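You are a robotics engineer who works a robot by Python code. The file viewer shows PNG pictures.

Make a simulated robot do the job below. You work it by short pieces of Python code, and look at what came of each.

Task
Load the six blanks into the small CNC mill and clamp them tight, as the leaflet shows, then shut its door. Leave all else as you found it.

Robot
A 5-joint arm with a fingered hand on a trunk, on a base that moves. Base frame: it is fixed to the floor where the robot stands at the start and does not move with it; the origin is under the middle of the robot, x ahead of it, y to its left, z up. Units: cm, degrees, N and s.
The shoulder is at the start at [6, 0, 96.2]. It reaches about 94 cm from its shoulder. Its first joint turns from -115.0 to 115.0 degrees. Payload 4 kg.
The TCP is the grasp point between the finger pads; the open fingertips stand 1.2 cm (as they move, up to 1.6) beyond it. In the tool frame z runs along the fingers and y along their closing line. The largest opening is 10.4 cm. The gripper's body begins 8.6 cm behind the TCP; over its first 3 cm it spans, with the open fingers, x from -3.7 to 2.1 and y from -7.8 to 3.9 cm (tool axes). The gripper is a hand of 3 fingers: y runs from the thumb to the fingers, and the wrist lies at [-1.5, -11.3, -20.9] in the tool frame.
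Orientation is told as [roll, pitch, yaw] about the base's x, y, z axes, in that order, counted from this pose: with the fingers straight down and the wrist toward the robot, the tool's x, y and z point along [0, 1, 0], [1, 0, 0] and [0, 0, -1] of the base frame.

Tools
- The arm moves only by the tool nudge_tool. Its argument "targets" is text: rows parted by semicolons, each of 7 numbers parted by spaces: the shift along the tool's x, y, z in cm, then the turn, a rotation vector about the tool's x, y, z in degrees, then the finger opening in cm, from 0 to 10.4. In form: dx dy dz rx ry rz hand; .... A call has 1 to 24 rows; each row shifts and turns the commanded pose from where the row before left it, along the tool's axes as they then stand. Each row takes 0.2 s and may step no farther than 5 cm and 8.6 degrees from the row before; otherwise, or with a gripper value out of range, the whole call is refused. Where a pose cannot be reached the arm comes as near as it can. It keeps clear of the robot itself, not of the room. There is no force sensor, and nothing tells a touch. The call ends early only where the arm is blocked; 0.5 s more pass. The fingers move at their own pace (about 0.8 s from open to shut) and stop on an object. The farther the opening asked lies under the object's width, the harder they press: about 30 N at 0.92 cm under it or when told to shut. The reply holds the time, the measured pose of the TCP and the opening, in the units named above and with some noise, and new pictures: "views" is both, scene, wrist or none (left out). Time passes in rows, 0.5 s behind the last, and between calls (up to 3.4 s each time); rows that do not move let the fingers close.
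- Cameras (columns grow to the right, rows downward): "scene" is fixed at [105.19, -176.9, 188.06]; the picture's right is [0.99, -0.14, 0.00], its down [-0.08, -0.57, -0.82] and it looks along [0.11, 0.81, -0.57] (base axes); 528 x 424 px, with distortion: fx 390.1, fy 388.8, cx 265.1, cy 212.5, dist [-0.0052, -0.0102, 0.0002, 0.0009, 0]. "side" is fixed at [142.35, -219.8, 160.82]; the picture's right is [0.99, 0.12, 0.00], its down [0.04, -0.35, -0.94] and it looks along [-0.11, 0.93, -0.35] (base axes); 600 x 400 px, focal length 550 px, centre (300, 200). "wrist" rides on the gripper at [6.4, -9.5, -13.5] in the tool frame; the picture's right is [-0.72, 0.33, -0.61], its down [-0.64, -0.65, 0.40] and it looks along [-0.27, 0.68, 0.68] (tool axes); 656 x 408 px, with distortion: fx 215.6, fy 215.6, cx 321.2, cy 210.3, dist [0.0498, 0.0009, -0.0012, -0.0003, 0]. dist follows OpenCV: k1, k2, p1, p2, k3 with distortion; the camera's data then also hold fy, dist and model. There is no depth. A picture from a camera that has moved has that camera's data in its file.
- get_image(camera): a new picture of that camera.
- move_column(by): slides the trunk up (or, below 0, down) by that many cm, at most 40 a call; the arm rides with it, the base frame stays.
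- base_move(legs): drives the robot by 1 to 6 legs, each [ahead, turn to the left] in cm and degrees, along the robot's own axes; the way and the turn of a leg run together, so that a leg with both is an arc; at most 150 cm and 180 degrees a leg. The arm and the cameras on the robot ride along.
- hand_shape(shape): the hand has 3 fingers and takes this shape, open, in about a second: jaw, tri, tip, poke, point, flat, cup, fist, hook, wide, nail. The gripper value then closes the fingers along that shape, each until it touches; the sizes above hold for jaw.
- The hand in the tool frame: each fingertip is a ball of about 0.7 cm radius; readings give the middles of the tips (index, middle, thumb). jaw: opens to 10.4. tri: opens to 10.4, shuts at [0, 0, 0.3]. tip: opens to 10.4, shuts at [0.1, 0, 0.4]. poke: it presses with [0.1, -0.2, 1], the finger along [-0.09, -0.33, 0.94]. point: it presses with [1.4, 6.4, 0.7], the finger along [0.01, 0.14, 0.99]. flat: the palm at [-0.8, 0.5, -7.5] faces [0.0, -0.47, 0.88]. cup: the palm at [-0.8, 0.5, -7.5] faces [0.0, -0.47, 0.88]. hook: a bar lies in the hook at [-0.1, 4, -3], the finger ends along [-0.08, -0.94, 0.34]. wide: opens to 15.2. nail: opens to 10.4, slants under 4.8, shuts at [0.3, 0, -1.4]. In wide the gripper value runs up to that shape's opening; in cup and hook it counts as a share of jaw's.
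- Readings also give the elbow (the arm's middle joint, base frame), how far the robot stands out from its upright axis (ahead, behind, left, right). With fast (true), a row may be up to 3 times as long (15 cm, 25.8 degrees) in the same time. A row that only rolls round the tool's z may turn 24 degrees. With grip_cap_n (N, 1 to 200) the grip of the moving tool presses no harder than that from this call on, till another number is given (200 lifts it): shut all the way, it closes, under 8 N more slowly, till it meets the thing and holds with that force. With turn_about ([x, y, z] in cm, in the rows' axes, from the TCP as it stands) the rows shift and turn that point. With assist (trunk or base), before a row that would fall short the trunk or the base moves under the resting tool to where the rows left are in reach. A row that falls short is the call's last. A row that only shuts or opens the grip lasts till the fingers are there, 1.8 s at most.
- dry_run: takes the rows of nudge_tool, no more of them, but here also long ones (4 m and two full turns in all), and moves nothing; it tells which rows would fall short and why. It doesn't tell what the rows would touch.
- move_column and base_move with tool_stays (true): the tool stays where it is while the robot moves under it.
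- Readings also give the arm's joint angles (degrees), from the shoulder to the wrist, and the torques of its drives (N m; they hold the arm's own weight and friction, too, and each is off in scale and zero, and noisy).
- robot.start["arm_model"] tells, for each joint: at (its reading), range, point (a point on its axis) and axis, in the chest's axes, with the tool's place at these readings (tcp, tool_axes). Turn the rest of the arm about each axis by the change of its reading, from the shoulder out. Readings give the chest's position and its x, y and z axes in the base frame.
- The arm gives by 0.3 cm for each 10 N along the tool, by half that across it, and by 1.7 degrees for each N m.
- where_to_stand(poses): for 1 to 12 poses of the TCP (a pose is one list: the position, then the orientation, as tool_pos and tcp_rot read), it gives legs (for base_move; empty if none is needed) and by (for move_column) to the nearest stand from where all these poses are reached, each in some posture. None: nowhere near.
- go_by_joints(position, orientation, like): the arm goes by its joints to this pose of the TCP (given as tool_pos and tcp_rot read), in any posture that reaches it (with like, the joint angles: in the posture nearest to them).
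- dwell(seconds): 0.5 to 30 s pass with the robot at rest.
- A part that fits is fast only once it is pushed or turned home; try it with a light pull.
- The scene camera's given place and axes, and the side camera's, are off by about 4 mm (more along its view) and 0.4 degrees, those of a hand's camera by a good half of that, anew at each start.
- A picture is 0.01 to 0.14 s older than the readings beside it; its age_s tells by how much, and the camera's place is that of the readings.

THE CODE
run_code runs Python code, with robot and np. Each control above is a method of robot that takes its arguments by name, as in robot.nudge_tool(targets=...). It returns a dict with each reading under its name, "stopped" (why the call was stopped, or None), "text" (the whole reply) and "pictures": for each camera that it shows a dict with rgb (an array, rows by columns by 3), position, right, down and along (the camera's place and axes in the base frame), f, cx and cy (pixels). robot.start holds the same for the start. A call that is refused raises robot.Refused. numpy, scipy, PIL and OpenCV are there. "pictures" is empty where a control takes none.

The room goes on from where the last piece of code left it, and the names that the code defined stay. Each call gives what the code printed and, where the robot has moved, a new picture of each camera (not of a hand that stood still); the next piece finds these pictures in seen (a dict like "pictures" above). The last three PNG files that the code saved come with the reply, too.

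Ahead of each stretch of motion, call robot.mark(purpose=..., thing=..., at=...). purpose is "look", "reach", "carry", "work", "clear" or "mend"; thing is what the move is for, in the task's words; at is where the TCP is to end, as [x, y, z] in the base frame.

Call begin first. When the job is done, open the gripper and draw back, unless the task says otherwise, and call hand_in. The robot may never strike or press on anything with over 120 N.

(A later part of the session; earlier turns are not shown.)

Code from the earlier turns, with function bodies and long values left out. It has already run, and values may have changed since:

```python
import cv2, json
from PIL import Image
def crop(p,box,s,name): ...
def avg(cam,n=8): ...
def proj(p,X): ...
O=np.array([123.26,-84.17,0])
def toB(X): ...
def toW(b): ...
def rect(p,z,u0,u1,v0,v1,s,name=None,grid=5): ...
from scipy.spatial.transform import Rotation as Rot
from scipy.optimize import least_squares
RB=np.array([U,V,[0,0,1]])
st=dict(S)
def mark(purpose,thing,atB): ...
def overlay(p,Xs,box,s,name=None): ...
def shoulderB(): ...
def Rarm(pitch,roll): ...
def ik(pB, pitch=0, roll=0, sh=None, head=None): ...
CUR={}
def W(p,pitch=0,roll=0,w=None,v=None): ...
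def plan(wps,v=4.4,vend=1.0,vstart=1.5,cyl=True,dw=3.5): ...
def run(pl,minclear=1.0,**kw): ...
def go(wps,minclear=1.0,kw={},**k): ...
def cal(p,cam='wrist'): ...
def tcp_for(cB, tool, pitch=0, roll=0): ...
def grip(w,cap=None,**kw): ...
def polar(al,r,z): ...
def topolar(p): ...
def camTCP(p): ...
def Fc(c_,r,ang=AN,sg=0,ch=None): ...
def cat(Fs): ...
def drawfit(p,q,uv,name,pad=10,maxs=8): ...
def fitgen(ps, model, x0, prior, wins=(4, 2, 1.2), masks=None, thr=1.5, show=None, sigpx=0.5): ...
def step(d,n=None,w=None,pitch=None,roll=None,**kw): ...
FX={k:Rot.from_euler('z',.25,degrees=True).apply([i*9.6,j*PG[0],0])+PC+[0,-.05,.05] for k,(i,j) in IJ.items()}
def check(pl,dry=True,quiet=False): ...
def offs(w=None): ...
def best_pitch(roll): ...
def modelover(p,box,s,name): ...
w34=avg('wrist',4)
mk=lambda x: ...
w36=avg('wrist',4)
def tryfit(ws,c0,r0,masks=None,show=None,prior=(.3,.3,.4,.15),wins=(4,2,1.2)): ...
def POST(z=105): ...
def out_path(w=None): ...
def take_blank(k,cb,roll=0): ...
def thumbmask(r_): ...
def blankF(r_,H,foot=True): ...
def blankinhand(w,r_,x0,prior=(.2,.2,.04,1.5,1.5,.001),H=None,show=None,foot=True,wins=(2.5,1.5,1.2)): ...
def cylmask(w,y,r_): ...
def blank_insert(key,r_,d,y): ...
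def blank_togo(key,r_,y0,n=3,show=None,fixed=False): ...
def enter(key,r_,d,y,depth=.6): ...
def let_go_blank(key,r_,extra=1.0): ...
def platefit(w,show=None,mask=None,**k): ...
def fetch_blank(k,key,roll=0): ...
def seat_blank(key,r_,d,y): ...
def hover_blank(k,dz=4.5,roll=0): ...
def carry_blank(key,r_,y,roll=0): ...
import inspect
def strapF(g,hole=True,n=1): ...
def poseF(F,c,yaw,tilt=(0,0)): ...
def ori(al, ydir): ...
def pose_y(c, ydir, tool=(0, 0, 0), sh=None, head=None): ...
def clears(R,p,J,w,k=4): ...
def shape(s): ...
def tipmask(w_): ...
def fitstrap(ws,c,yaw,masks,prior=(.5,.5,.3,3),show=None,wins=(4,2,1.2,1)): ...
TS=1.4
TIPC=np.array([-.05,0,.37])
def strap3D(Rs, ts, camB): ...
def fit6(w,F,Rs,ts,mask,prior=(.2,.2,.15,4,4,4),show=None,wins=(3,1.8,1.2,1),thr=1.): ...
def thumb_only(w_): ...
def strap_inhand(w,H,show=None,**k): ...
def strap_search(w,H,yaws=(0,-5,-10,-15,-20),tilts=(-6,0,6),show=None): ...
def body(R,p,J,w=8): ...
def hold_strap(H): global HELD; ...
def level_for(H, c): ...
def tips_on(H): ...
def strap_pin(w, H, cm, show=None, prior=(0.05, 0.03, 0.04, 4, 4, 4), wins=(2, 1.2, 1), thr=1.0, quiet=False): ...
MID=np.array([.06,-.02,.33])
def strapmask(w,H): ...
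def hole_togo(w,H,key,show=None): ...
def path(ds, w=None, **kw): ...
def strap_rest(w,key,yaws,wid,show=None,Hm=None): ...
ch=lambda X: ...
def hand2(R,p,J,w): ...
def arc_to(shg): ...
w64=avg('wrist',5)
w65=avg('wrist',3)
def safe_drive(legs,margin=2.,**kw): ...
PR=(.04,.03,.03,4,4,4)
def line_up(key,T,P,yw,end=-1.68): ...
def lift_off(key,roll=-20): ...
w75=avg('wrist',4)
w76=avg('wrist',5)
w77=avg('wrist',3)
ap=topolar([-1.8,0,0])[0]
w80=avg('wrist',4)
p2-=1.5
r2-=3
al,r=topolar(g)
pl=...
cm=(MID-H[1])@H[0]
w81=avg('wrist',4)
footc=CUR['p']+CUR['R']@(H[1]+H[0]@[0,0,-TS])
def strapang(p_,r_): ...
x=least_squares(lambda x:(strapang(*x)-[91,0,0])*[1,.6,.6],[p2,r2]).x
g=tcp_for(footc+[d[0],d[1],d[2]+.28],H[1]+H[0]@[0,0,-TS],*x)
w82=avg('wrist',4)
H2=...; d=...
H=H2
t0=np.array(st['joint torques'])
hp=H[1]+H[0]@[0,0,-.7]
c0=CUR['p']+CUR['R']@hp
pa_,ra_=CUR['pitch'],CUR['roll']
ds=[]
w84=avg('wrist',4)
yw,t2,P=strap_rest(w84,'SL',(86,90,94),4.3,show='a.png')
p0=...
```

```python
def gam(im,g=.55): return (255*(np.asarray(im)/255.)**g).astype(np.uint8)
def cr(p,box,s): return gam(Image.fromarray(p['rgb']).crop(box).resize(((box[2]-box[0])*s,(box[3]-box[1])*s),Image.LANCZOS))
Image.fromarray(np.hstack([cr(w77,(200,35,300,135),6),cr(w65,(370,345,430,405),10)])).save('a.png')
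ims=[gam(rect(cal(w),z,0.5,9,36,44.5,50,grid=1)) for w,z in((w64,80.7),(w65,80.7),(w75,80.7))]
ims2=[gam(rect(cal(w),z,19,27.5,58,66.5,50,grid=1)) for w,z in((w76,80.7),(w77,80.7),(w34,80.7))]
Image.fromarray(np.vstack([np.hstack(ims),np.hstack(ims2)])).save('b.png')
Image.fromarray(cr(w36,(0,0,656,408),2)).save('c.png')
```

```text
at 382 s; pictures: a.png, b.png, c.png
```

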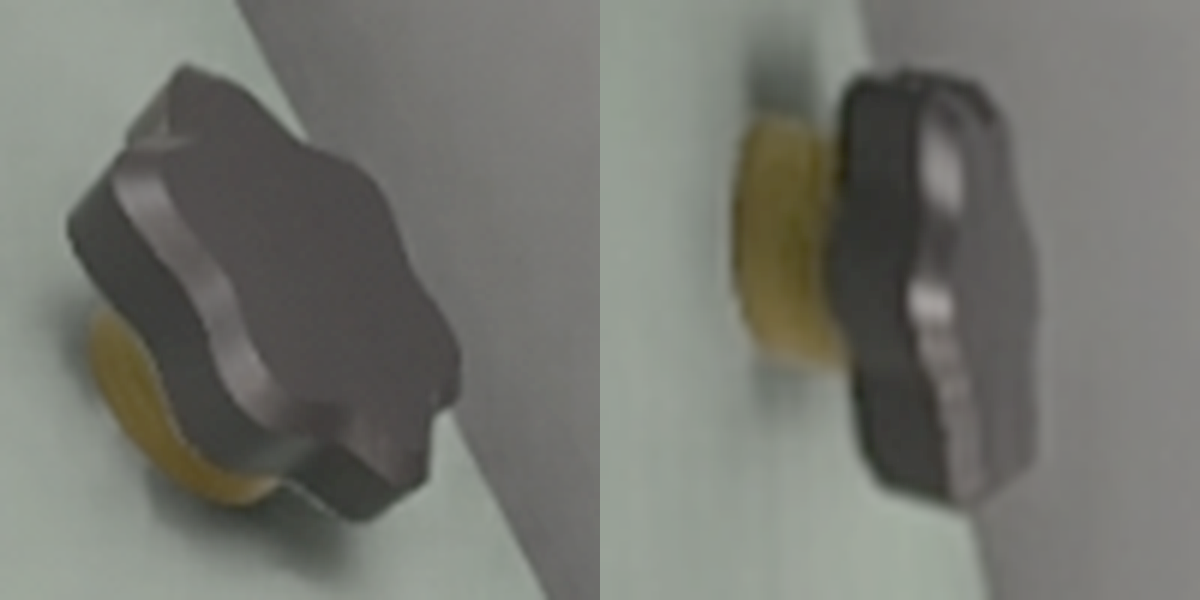

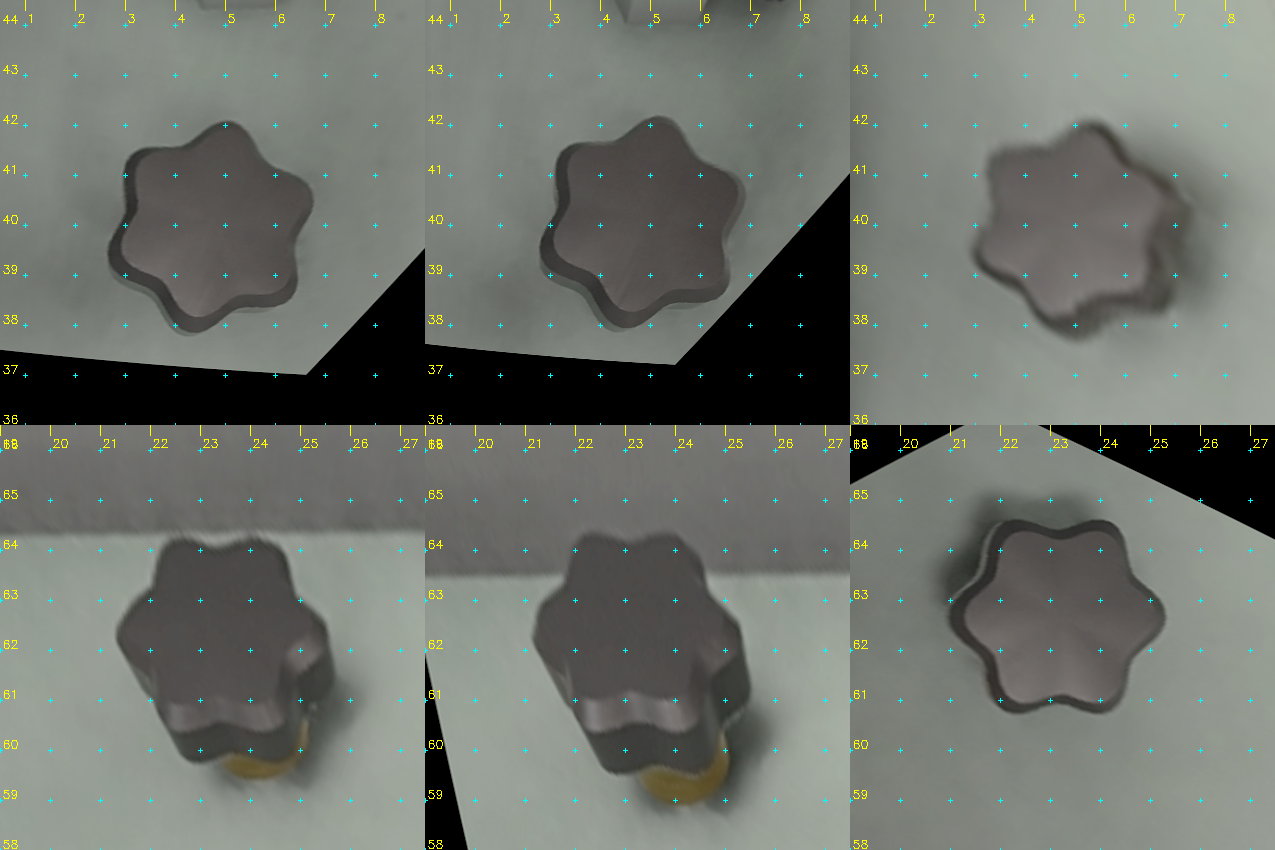

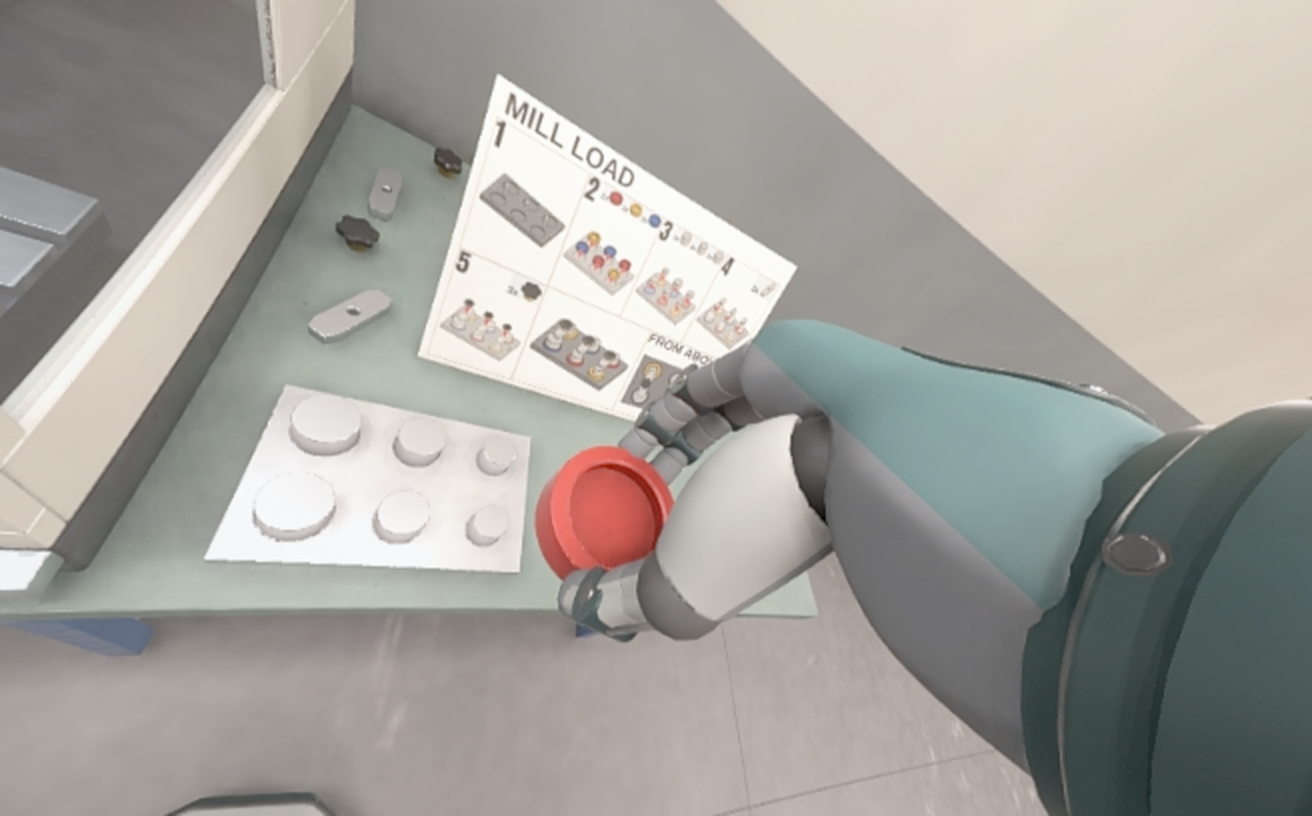

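```python
GK=np.array([2.0,.2,.3,1.3,1.15,2.7])  # mean radius, lobe, chamfer, star height, hub radius, whole height
def starF(r0,A,z,n=120,sg=1):
    a=np.arange(n)*2*np.pi/n;r=r0+A*np.cos(6*a);dr=-6*A*np.sin(6*a);e=np.stack([np.cos(a),np.sin(a),0*a],1);t=np.stack([-e[:,1],e[:,0],0*a],1)
    T=dr[:,None]*e+r[:,None]*t;T/=np.linalg.norm(T,axis=1)[:,None];N=np.stack([T[:,1],-T[:,0],0*a],1)
    return (r[:,None]*e+[0,0,z],T,N,np.full(n,sg),np.tile([1/3]*3,(n,1)))
def knob_rings(g,sg=1):
    k=(g[0]-g[2])/g[0]
    return [starF(g[0]*k,g[1]*k,0,sg=sg),starF(g[0],g[1],-g[2],sg=sg),starF(g[0],g[1],-g[3],sg=sg),Fc([0,0,-g[3]],g[4],np.arange(0,360,3.),0),Fc([0,0,-g[5]],g[4],np.arange(0,360,3.),0)]
def knob_sel(p,g,Rs,ts,S=8):
    rings=knob_rings(g);Q=[proj(p,O+(r[0]@Rs.T+ts)@RB) for r in rings];lo=np.vstack(Q).min(0)-3;sz=((np.vstack(Q).max(0)+3-lo)*S).astype(int);im=np.zeros((sz[1],sz[0]),np.uint8);Z=[np.round((q-lo)*S).astype(np.int32) for q in Q]
    for z in Z: cv2.fillPoly(im,[z],1)
    for a,b in ((0,1),(1,2),(3,4)):
        for i in range(120): cv2.fillConvexPoly(im,np.array([Z[a][i],Z[a][i-1],Z[b][i-1],Z[b][i]]),1)
    D=cv2.distanceTransform(im,cv2.DIST_L2,5);sel=[D[z[:,1],z[:,0]]<=1.5 for z in Z];sel[3][:]=False
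    # the star's lower edge in front of the hub
    hub=np.zeros_like(im);cv2.fillConvexPoly(hub,cv2.convexHull(np.vstack(Z[3:])),1);cl=Rs.T@(toB(p['position'])-ts)
    sel[2]|=(hub[Z[2][:,1],Z[2][:,0]]>0)&(((cl-rings[2][0])*rings[2][2]).sum(1)>.3*np.linalg.norm(cl[:2]))&(rings[2][0][:,:2]@cl[:2]>0)
    return np.concatenate(sel)
def rotk(ph,t=(0,0)): return (Rot.from_rotvec([t[0],t[1],0],degrees=True)*Rot.from_euler('z',ph,degrees=True)).as_matrix()
def knob_model(g,Rs,ts,sel):
    F=cat(knob_rings(g));return [F[0][sel]@Rs.T+ts,F[1][sel]@Rs.T,F[2][sel]@Rs.T,F[3][sel],F[4][sel]]
ws=[w64,w65,w76,w77,w34,w65];ps=[cal(w) for w in ws];Z0=np.zeros((408,656),np.uint8)
x=np.r_[GK,[4.75,40,82],[4.85,40.1,82],[23.3,62.3,0],[23.15,62.4,0],[23.15,62.65,0],[11.6,62.2,30]]
def mk(x,i): return x[:6],rotk(x[8+3*i]),np.r_[x[6+3*i:8+3*i],78.03+x[5]]
for wins in ((5,3),(2,1.2),(1.2,1)):
    sels=[knob_sel(ps[i],*mk(x,i)) for i in range(6)]
    x,e=fitgen(ps,lambda x,i:knob_model(*mk(x,i),sels[i]),x,[.1,.1,.1,.2,.1,.2]+[.3,.3,8]*6,wins=wins,masks=[Z0]*6,thr=1.);print(x[:6],e)
print(x[6:].reshape(6,3))
ims=[]
for i in (1,3,5):
    drawfit({**ps[i],'rgb':gam(ps[i]['rgb'])},proj(ps[i],O+knob_model(*mk(x,i),sels[i])[0]@RB),proj(ps[i],O+knob_model(*mk(x,i),sels[i])[0]@RB),'a.png');im=Image.open('a.png');ims.append(np.array(im.resize((int(im.width*500/im.height),500))))
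Image.fromarray(np.hstack(ims)).save('a.png')
KA=np.array([4.8,40.05,80.7])
for yd in (106,112,118,124):
    p,pi2,ro2,al=pose_y(KA+[0,0,-.8],yd,TIPC);R,q,J=ik(p,pi2,ro2);print(yd,round(al,1),round(pi2),round(ro2),q.round(),clears(R,p,J,5.5,4))
```

```text
[1.96 0.21 0.26 1.11 1.08 2.8 ] (704, 0.25)
[1.98 0.21 0.26 1.11 1.17 2.71] (730, 0.17)
[1.98 0.21 0.26 1.11 1.17 2.7 ] (722, 0.18)
[[ 4.73 40.02 78.72]
 [ 4.89 40.12 78.7 ]
 [23.36 62.51 -0.37]
 [23.14 62.61  0.59]
 [23.2  62.67  0.05]
 [11.84 62.5  37.93]]
106 105.4 0 -1 [-14.  86.  36.  21.  -1.] [(('right wall', 'cam'), 0.1), (('leaflet', 'wrist'), 2.7), (('right wall', 'finger'), 2.8), (('right wall', 'palm'), 3.3)]
112 105.8 0 -8 [-14.  86.  36.  21.  -8.] [(('right wall', 'cam'), 0.3), (('right wall', 'finger'), 2.0), (('right wall', 'palm'), 2.5), (('leaflet', 'wrist'), 3.1)]
118 106.1 -1 -15 [-15.  85.  38.  19. -15.] [(('right wall', 'cam'), 0.8), (('right wall', 'finger'), 1.3), (('right wall', 'palm'), 1.7), (('leaflet', 'wrist'), 3.5)]
124 106.5 -2 -22 [-15.  84.  40.  17. -22.] [(('right wall', 'finger'), 0.6), (('right wall', 'palm'), 0.9), (('right wall', 'cam'), 1.3), (('leaflet', 'wrist'), 3.9)]
at 382 s; pictures: a.png
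```

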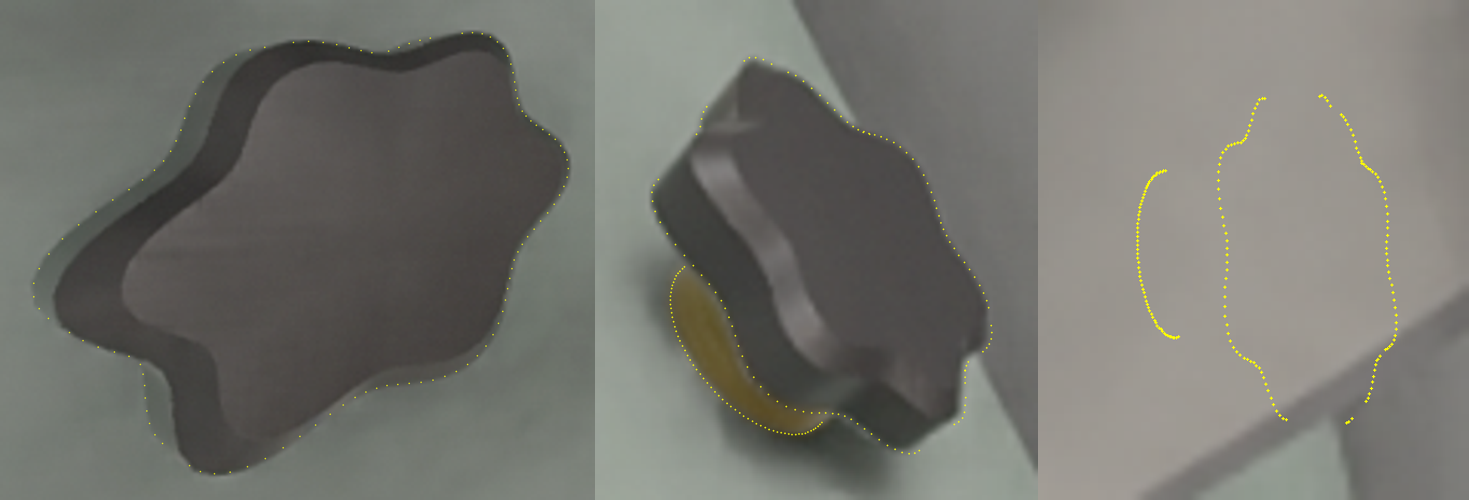

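```python
GK=np.array([1.98,.21,.26,1.15,1.17,2.7]);ZK=78.03+2.7;KA=np.array([4.8,40.07,ZK]);YD=120.5
g,pi_,ro,al=pose_y(KA+[.35,-.4,2.8],YD,TIPC);a_,r_=topolar(g);a0,r0=topolar(CUR['p']);print(g,a_,r_)
pl=plan([W(polar(a0,50,109),0,-20),W(polar(ap+2,33.5,112),11,-16),W(polar(ap-15,34.5,111),10,-16),W(polar(107.2,48,102),2,-18),W(polar(a_+.3,r_-13,91),pi_,ro,w=5.8),W(polar(a_,r_-2,86),pi_,ro),W(g,pi_,ro,v=1.8)],vstart=2.5,vend=.8);print(check(pl));print([clears(k['R'],k['p'],k['J'],k['w'],1)[0] for k in pl])
mark('reach','star knob',g);run(pl,minclear=1.2)
def knobfit(w,c,ph,mask,tilt=(0,0),prior=(.4,.4,.15,.3,.3,6),show=None,wins=((5,3),(2,1.2),(1.2,1)),R0=None,thr=1.):
    p=cal(w);R0=rotk(ph,tilt) if R0 is None else R0;c=np.array(c,float);pose=lambda x:(Rot.from_rotvec(x[3:],degrees=True).as_matrix()@R0,c+x[:3]);x=np.zeros(6)
    for wn in wins:
        sel=knob_sel(p,GK,*pose(x));xs=x.copy()
        x,e=fitgen([p],lambda d,i:knob_model(GK,*pose(d),sel),np.zeros(6),prior,wins=wn,masks=[mask],thr=thr) if not xs.any() else fitfrom([p],lambda d,i:knob_model(GK,*pose(d),sel),xs,prior,wn,[mask],thr)
    Rk,tk=pose(x)
    if show:
        q=proj(p,O+knob_model(GK,Rk,tk,sel)[0]@RB);qi=np.clip(q.round().astype(int),0,[655,407]);q=q[mask[qi[:,1],qi[:,0]]==0];drawfit({**p,'rgb':gam(p['rgb'])},q,q,show,pad=14,maxs=9)
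    return Rk,tk,e
_src=inspect.getsource(fitgen).replace('def fitgen(ps,model,x0,prior,wins=(4,2,1.2),masks=None,thr=1.5,show=None,sigpx=.5):','def fitfrom(ps,model,xs0,prior,wins,masks,thr,show=None,sigpx=.5):').replace('x0=np.array(x0,float);x=x0.copy()','x=np.array(xs0,float);x0=0*x');exec(_src)
phase=lambda Rk:np.degrees(np.arctan2(Rk[1,0],Rk[0,0]))
w86=avg('wrist',5);print('offs',offs(w86),st['joint torques'][:4])
Rk,tk,e=knobfit(w86,KA,78.7,tipmask(5.8),show='b.png');print(tk,phase(Rk),e);KA=tk
```

```text
[ 5.05 39.61 83.88] 106.39060484821101 76.99836058002357
26 rows; q [-52. -14.  47.  -3. -24.] [-15.  78. 139.  29. -16.] ok clear 1.3 ('right wall', 'cam', 25) every row is in reach
(True, np.float64(1.2961186482795495))
[(('right wall', 'fore'), 6.2), (('right wall', 'fore'), 6.2), (('right wall', 'fore'), 6.2), (('right wall', 'fore'), 6.3), (('right wall', 'wrist'), 6.4), (('right wall', 'wrist'), 6.6), (('right wall', 'wrist'), 6.6), (('right wall', 'finger'), 6.2), (('right wall', 'finger'), 5.4), (('right wall', 'finger'), 4.6), (('right wall', 'finger'), 4.3), (('right wall', 'finger'), 6.8), (('right wall', 'finger'), 9.2), (('right wall', 'finger'), 9.6), (('right wall', 'finger'), 9.5), (('right wall', 'finger'), 9.2), (('right wall', 'cam'), 8.1), (('right wall', 'cam'), 7.3), (('right wall', 'finger'), 6.4), (('right wall', 'finger'), 5.3), (('right wall', 'finger'), 4.3), (('right wall', 'finger'), 3.3), (('right wall', 'cam'), 2.5), (('right wall', 'cam'), 1.9), (('right wall', 'cam'), 1.5), (('right wall', 'cam'), 1.3)]
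t 387.7 stop None | tcpB [ 5.08 39.62 83.92] w 5.7 q [-14.7, 77.8, 46.3, 17.6, -18.1] | base [ 26.98 -40.18 118.02] 91.4
offs [-0.12  0.    0.1 ] [-0.03, -29.9, -0.67, -7.47]
[ 4.64 40.11 80.71] 78.69901219511827 (145, 0.13)
at 388 s; pictures: scene, wrist, side, b.png
```

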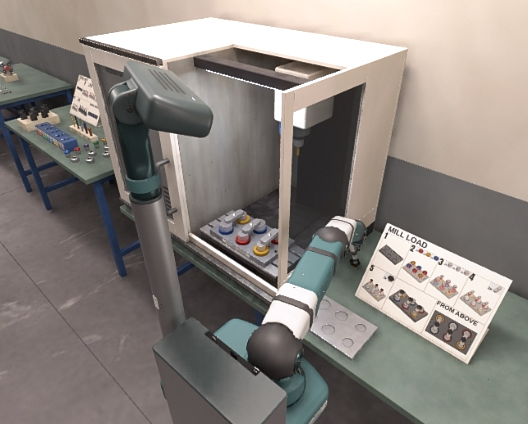

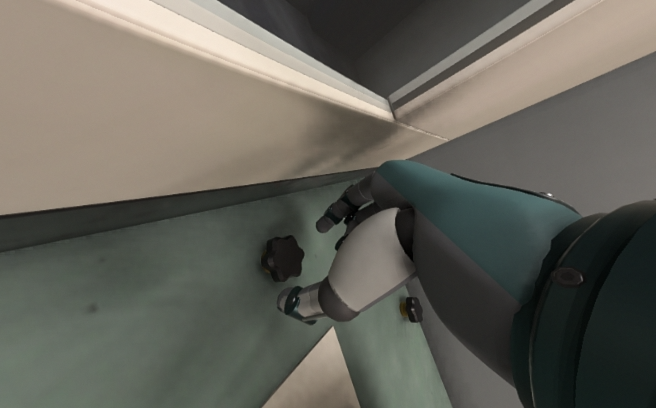

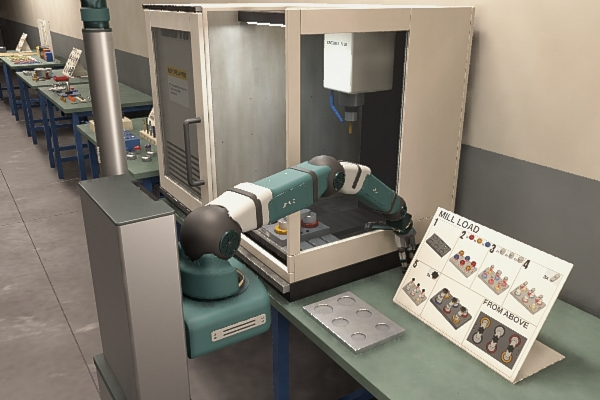

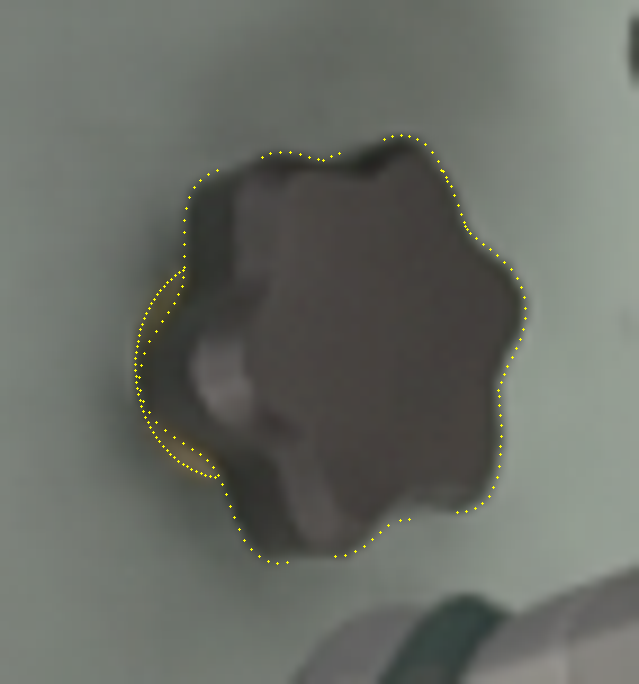

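```python
g=tcp_for(KA+[.12+.15,-.25,-.76],MID,pi_,ro);mark('reach','star knob',g)
pl=plan([W(g+[0,0,1.2],pi_,ro,v=1.8),W(g,pi_,ro,v=1,w=5.3)],vend=.5);print(check(pl));run(pl,minclear=.9)
w87=avg('wrist',4);print('offs',offs(w87),st['joint torques'][:4])
Rk,tk,e=knobfit(w87,KA,78.7,tipmask(5.3),prior=(.3,.3,.08,.3,.3,2));R,pa=camTCP(w87);print(tk,phase(Rk),e,'mid rel (tool)',R.T@(pa+R@MID-tk),pa+R@MID-tk)
crop(w87,(250,190,380,320),7,'a.png')
```

```text
3 rows; q [-15.  81.  40.  18. -18.] [-15.  84.  43.  18. -18.] ok clear 1.2 ('right wall', 'cam', 1) every row is in reach
(True, np.float64(1.154726951690923))
t 388.8 stop None | tcpB [ 4.98 39.84 80.27] w 5.02 q [-14.6, 84.2, 39.6, 17.8, -18.2] | base [ 26.98 -40.18 118.02] 91.4
offs [ 0.03 -0.06  0.02] [-0.22, -30.32, -0.82, -7.11]
[ 4.81 39.88 80.74] 79.32630863450187 (109, 0.19) mid rel (tool) [ 0.13 -0.12  0.72] [ 0.07 -0.09 -0.73]
at 389 s; pictures: scene, wrist, side, a.png
```

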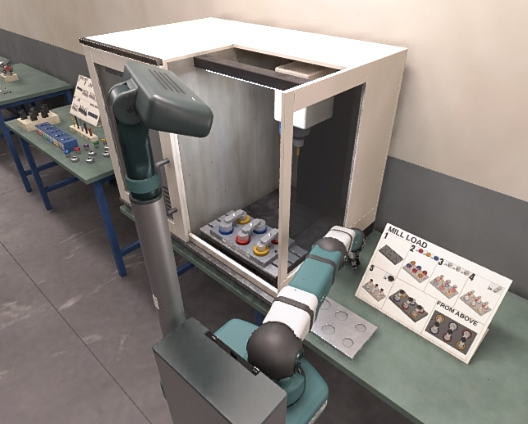

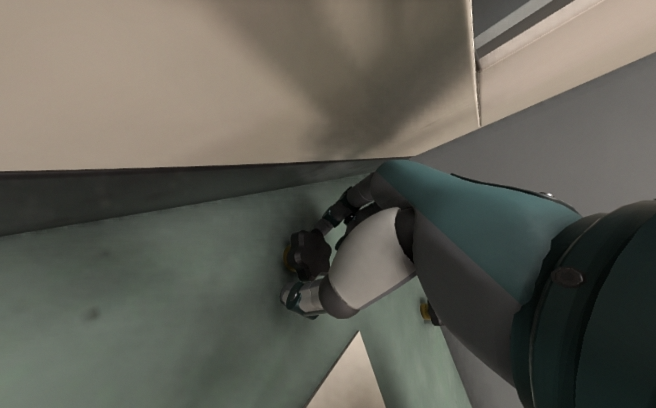

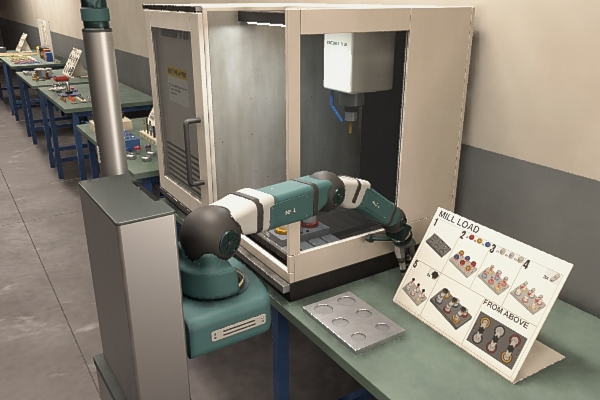

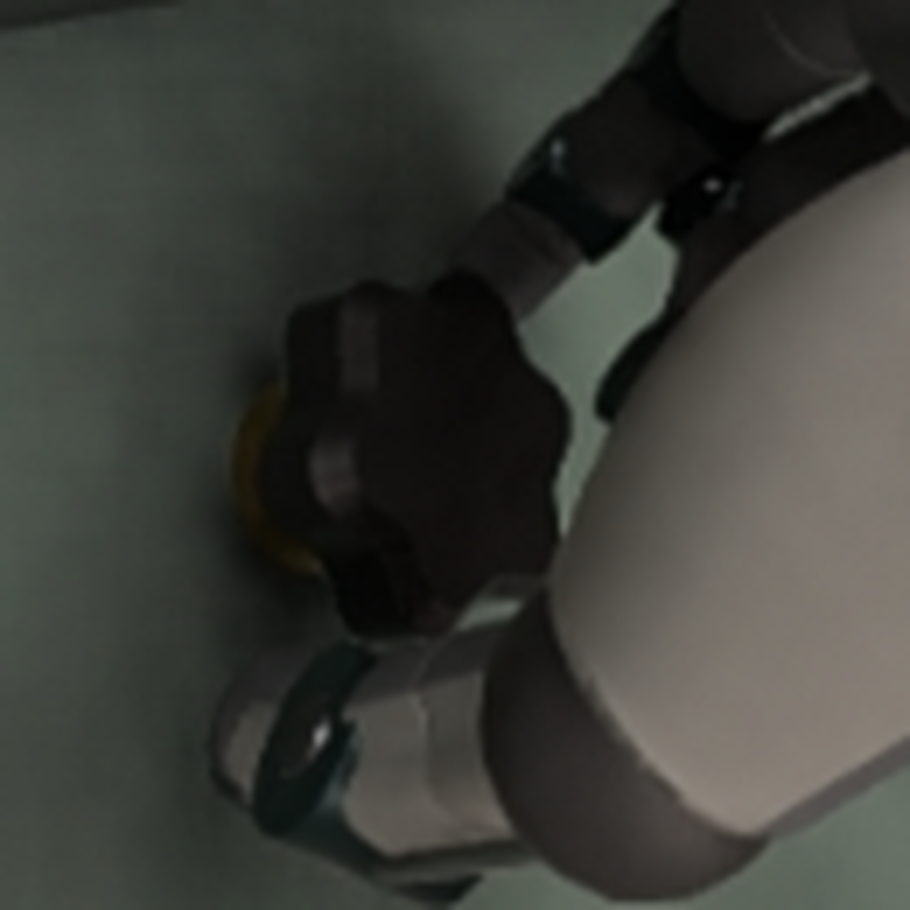

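```python
grip(2.4,14)
w88=avg('wrist',4);wd=st['width']
def knob_inhand(w,HK,show=None,prior=(.15,.15,.1,3,3,8),wins=((3,2),(1.5,1))):
    R,pa=camTCP(w);m=thumb_only(max(st['width'],3.2)).copy();cv2.circle(m,(320,229),9,1,-1)
    Rk,tk,e=knobfit(w,pa+R@HK[1],0,m,R0=R@HK[0],prior=prior,show=show,wins=wins);H2=(R.T@Rk,R.T@(tk-pa))
    print('knob in tool',H2[1],'pinch in knob',(MID-H2[1])@H2[0],'turned',Rot.from_matrix(HK[0].T@H2[0]).as_rotvec(degrees=True).round(1),'phase %.1f'%phase(Rk),'axis lean',np.degrees(Rk[:2,2]).round(1),e);return H2
R,pa=camTCP(w88);HK=(R.T@rotk(phase(Rk)+4),R.T@(tk-pa));HK=knob_inhand(w88,HK,show='a.png',prior=(.2,.2,.05,1,1,10))
mark('carry','star knob',FX['SL']+[0,0,8]);a_,r_=topolar(CUR['p'])
go([W(CUR['p']+[.05,-.1,1.2],pi_,ro,v=1),W(polar(a_,r_-1.2,84),pi_,ro)],vstart=.5,vend=1.5,minclear=1)
w89=avg('wrist',4);HK=knob_inhand(w89,HK,show='b.png');crop(gam(w89['rgb']),(250,190,380,320),7,'c.png');print(st['fingertips'])
```

```text
t 389.9 stop None | tcpB [ 4.97 39.85 80.28] w 3.5 q [-14.6, 84.1, 39.7, 17.8, -18.2] | base [ 26.98 -40.18 118.02] 91.4
tips [[0.08, 2.45, 0.49], [-0.89, -0.32, -5.18], [0.02, -2.62, 0.29]]
knob in tool [-0.09 -0.17 -0.41] pinch in knob [ 0.12  0.09 -0.75] turned [ 0.5  0.8 -0.7] phase 82.7 axis lean [0.6 0.7] (93, 0.1)
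t 391.0 stop None | tcpB [ 5.14 38.73 84.01] w 3.38 q [-14.7, 75.3, 51.3, 15.0, -18.1] | base [ 26.98 -40.18 118.01] 91.4
knob in tool [-0.11 -0.19 -0.41] pinch in knob [ 0.11  0.13 -0.76] turned [-0.4 -0.6 -1.9] phase 80.7 axis lean [0.1 0.1] (96, 0.1)
[[-0.09, 2.37, 0.46], [-0.98, -0.23, -5.84], [0.02, -2.62, 0.29]]
at 391 s; pictures: scene, wrist, side, a.png, b.png, c.png
```

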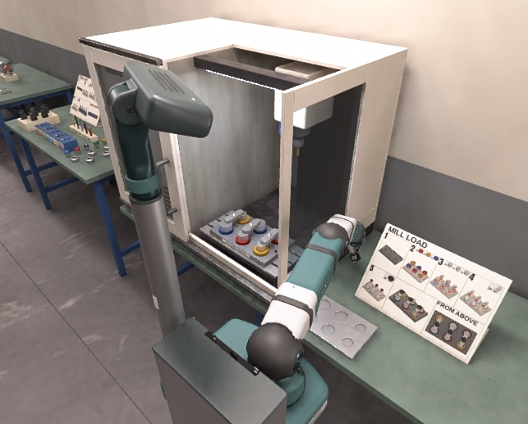

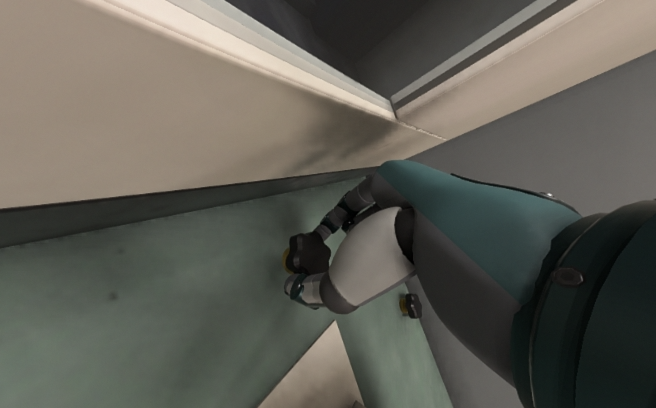

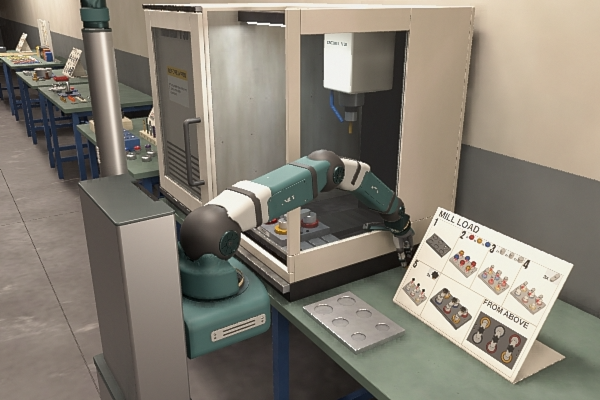

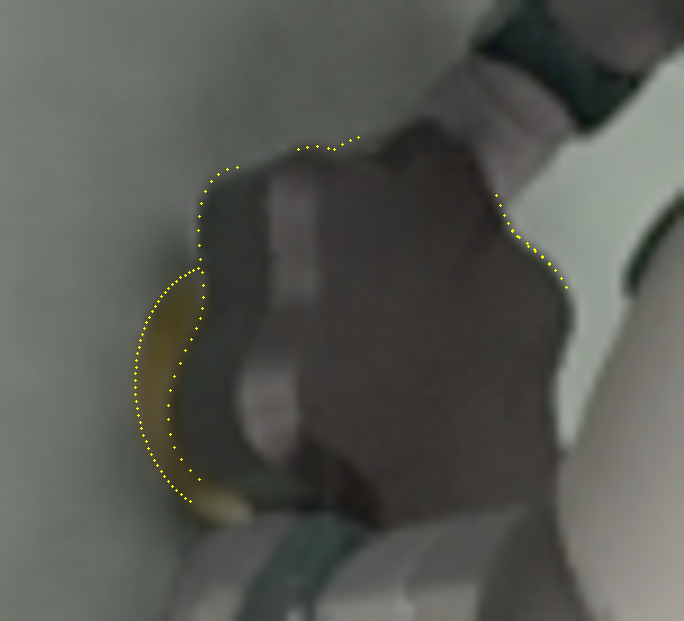

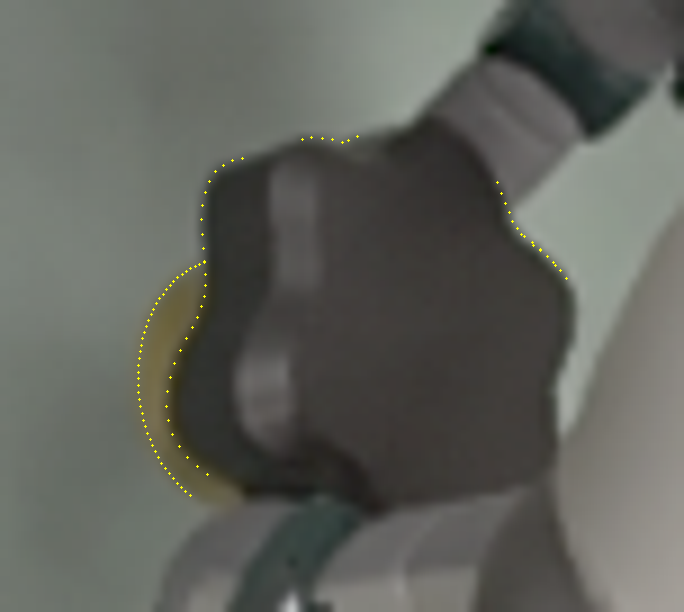

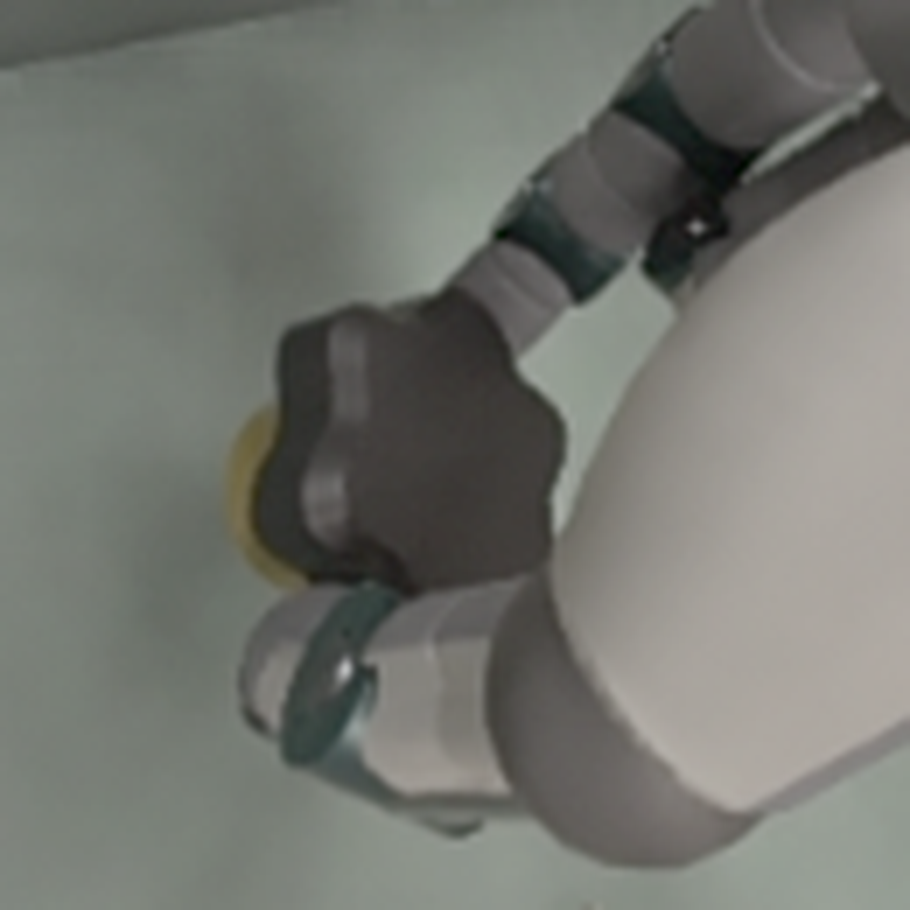

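```python
HELD=[(HK[1]+HK[0]@[0,0,-.6],2.3),(HK[1]+HK[0]@[0,0,-1.8],1.4)]
def upright(HK):
    return least_squares(lambda x:(Rarm(*x)@HK[0])[:2,2],[CUR['pitch'],CUR['roll']]).x
p2,r2=upright(HK);g=tcp_for(FX['SL']+[0,0,6.1+.9+2.7],HK[1],p2,r2);al,r=topolar(g);a_,r_=topolar(CUR['p']);print(p2,r2,g)
pl=plan([W(polar(a_+.3,r_-12,91),pi_,ro),W(polar(107.2,48,102),2,-18),W(polar(ap-15,34.5,111),10,-16),W(polar(ap+2,33.5,112.5),11,-16),W(polar(al,48,110),0,r2),W(polar(al,r-12,107),p2,r2),W(polar(al,r-2.5,104.6),p2,r2),W(g,p2,r2,v=1.6)],vstart=1.5,vend=.5);print(check(pl))
mark('carry','star knob',g);run(pl,minclear=1.2)
STR={'SL':90.7,'SM':94,'SR':94.9}
def strapsmask(w,m):
    p=cal(w)
    for k,yw in STR.items():
        P=np.array([[a*4.8,b*1.55,c] for a in(-1,1) for b in(-1,1) for c in(5.1,3.5)])@rotk(yw).T+FX[k];X=O+P@RB
        if ((X-p['position'])@p['along']).min()>2: cv2.fillConvexPoly(m,cv2.convexHull(np.clip(proj(p,X),-2000,2000).round().astype(np.int32)),1)
    return m
def knob_togo(w,HK,key,show=None):
    R,pa=camTCP(w);m=tipmask(3.4).copy();Rk,tk=R@HK[0],pa+R@HK[1]
    cv2.fillConvexPoly(m,cv2.convexHull(proj(cal(w),O+(np.vstack([Fc([0,0,z],r_)[0] for z,r_ in((0,2.3),(-1.2,2.3),(-2.8,1.3))])@Rk.T+tk)@RB).round().astype(np.int32)),1)
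    P,x,e=platefit(w,mask=strapsmask(w,m),show=show);up=Rot.from_rotvec(x[3:],degrees=True).apply([0,0,1.])
    foot=tk-2.7*Rk[:,2];d=P[key]+6.1*up-foot;print(key,'hub foot to stud top',d,'plate',x,e)
    overlay({**cal(w),'rgb':gam(w['rgb'],.8)},np.vstack([toW(P[key]+h*up) for h in(5.05,6.1)]+[toW(foot),toW(tk)]),(235,215,345,300),9,'a.png');return d,P,up
w90=avg('wrist',4);HK=knob_inhand(w90,HK,show='b.png');d,P,up=knob_togo(w90,HK,'SL',show='c.png')
```

```text
-1.4681014225766857 -18.53691274893262 [-37.36  13.01 101.73]
29 rows; q [-52. -15.  37.  -3. -19.] [-15.  70. 139.  37. -16.] ok clear 2.0 ('right wall', 'cam', 0) every row is in reach
(True, np.float64(1.9819622274391318))
t 397.7 stop None | tcpB [-37.43  12.95 101.81] w 3.34 q [-51.9, 66.6, 38.2, 36.7, -18.4] | base [ 26.98 -40.18 118.02] 91.4
knob in tool [-0.13 -0.17 -0.46] pinch in knob [ 0.11  0.11 -0.81] turned [-0.   0.1  3.3] phase 121.5 axis lean [-0.   0.1] (87, 0.12)
SL hub foot to stud top [ 0.17  0.2  -1.09] plate [ 0.07  0.17  0.04 -0.65 -0.14  0.55] (188, 0.19)
at 398 s; pictures: scene, wrist, side, b.png, c.png, a.png
```

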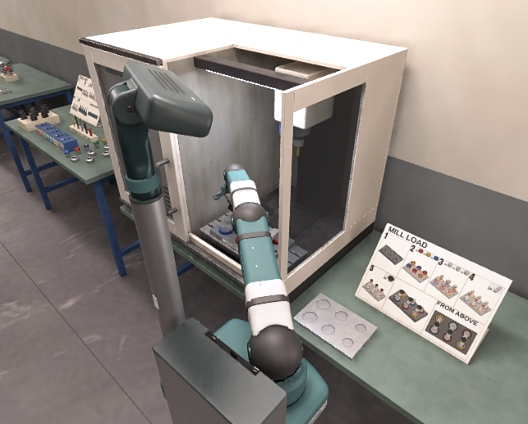

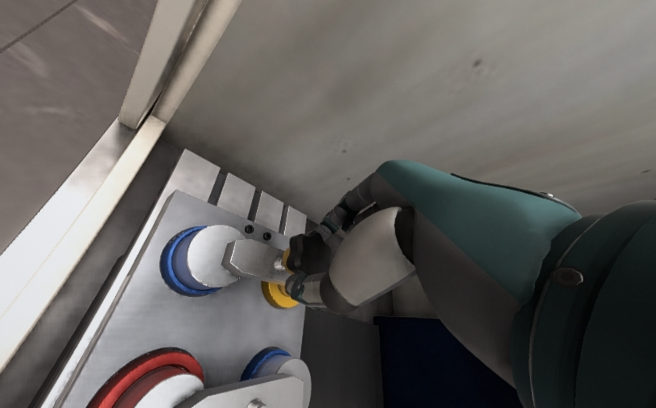

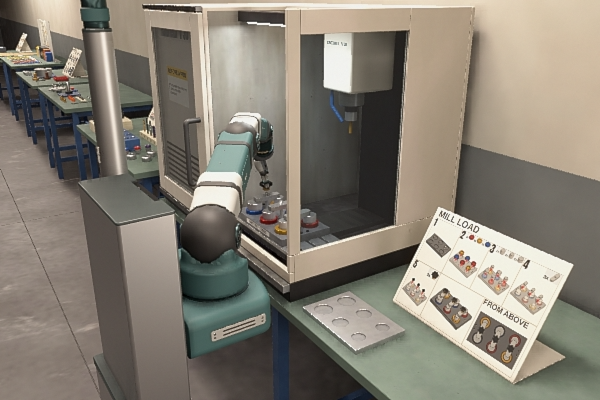

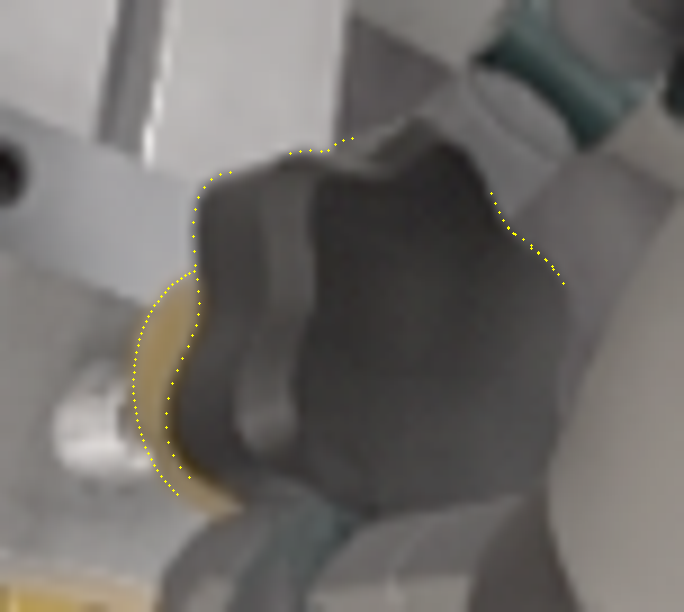

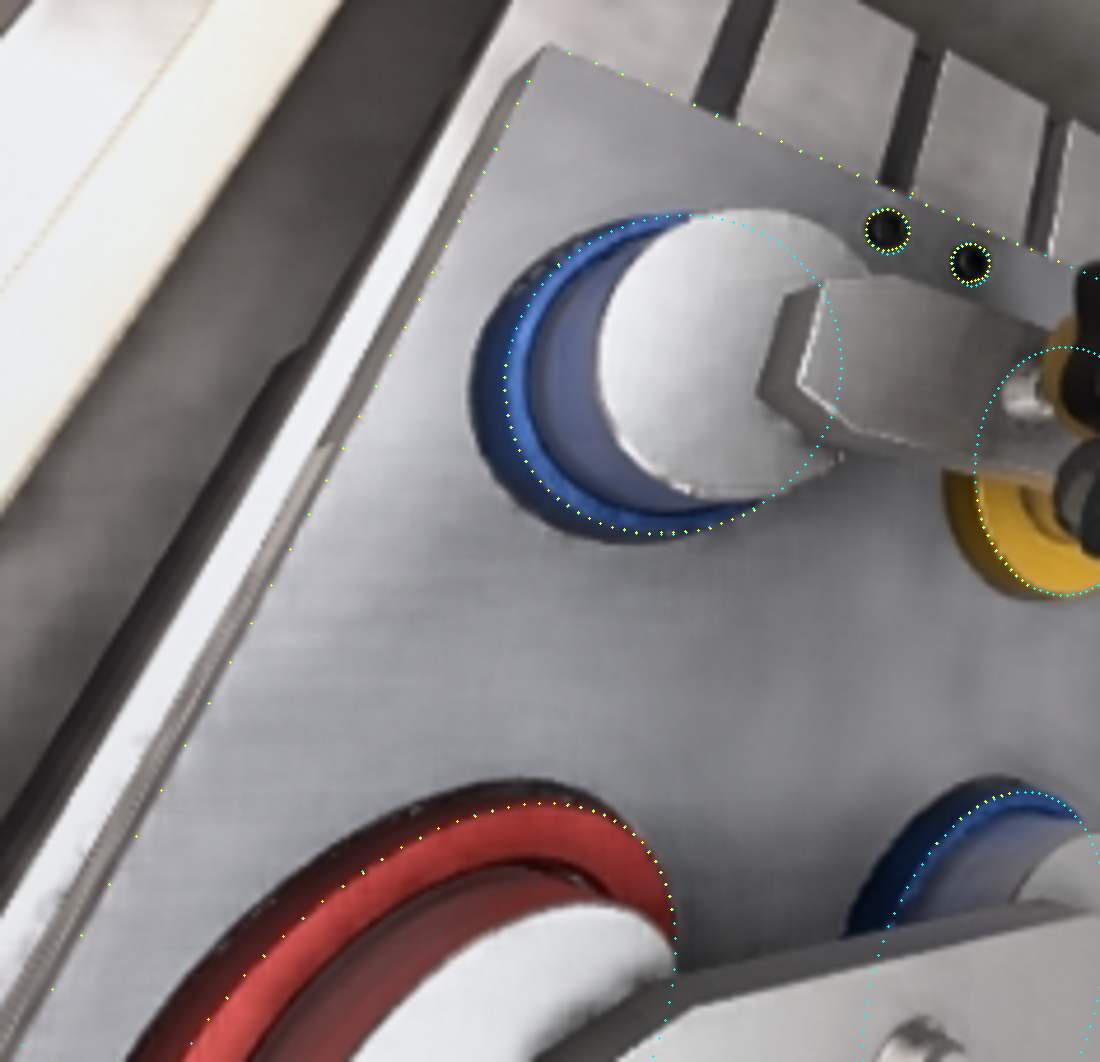

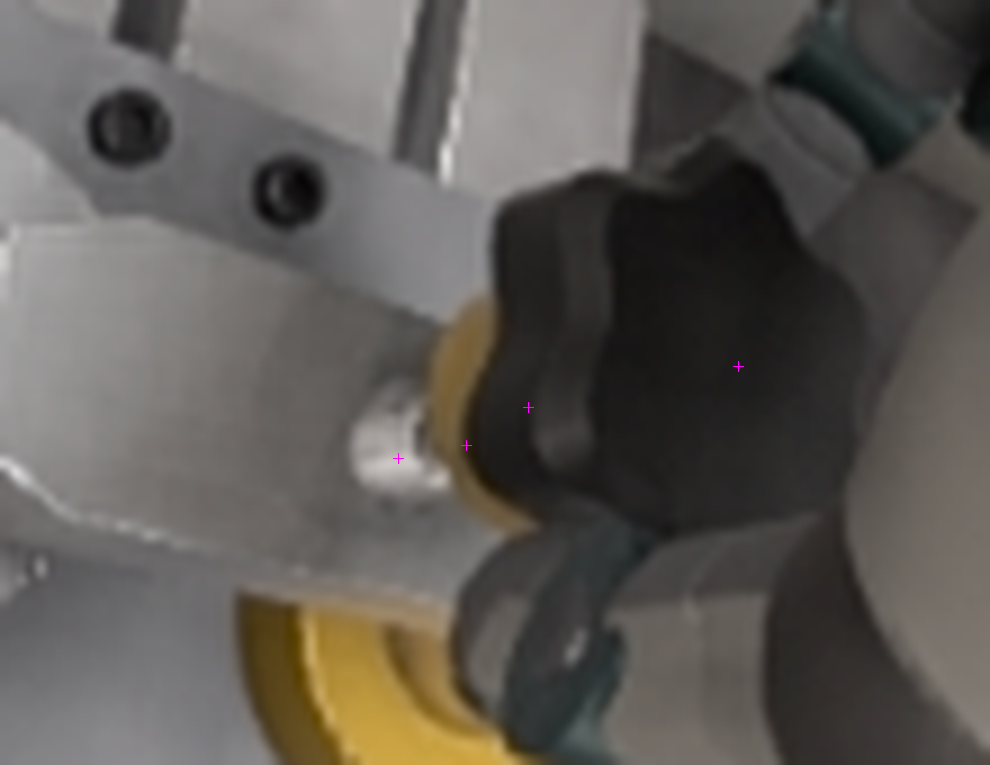

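```python
step([d[0]-.04,d[1],d[2]+.3],2)
w91=avg('wrist',4);HK2=knob_inhand(w91,HK,prior=(.05,.05,.04,1,1,4),wins=((1.5,1),));d,P,up=knob_togo(w91,HK2,'SL');print(st['joint torques'][:4],offs(w91))
```

```text
t 398.4 stop None | tcpB [-37.2   13.15 100.98] w 3.34 q [-51.8, 67.1, 38.5, 35.7, -18.5] | base [ 26.98 -40.18 118.02] 91.4
knob in tool [-0.18 -0.18 -0.46] pinch in knob [ 0.09  0.16 -0.83] turned [-0.2 -0.2  1.1] phase 122.6 axis lean [ 0.  -0.2] (89, 0.11)
SL hub foot to stud top [ 0.07  0.   -0.37] plate [ 0.09  0.05  0.03 -0.71 -0.19  0.5 ] (196, 0.2)
[0.11, -30.29, -0.87, -7.96] [-0.06 -0.09  0.09]
at 398 s; pictures: scene, wrist, side, a.png
```

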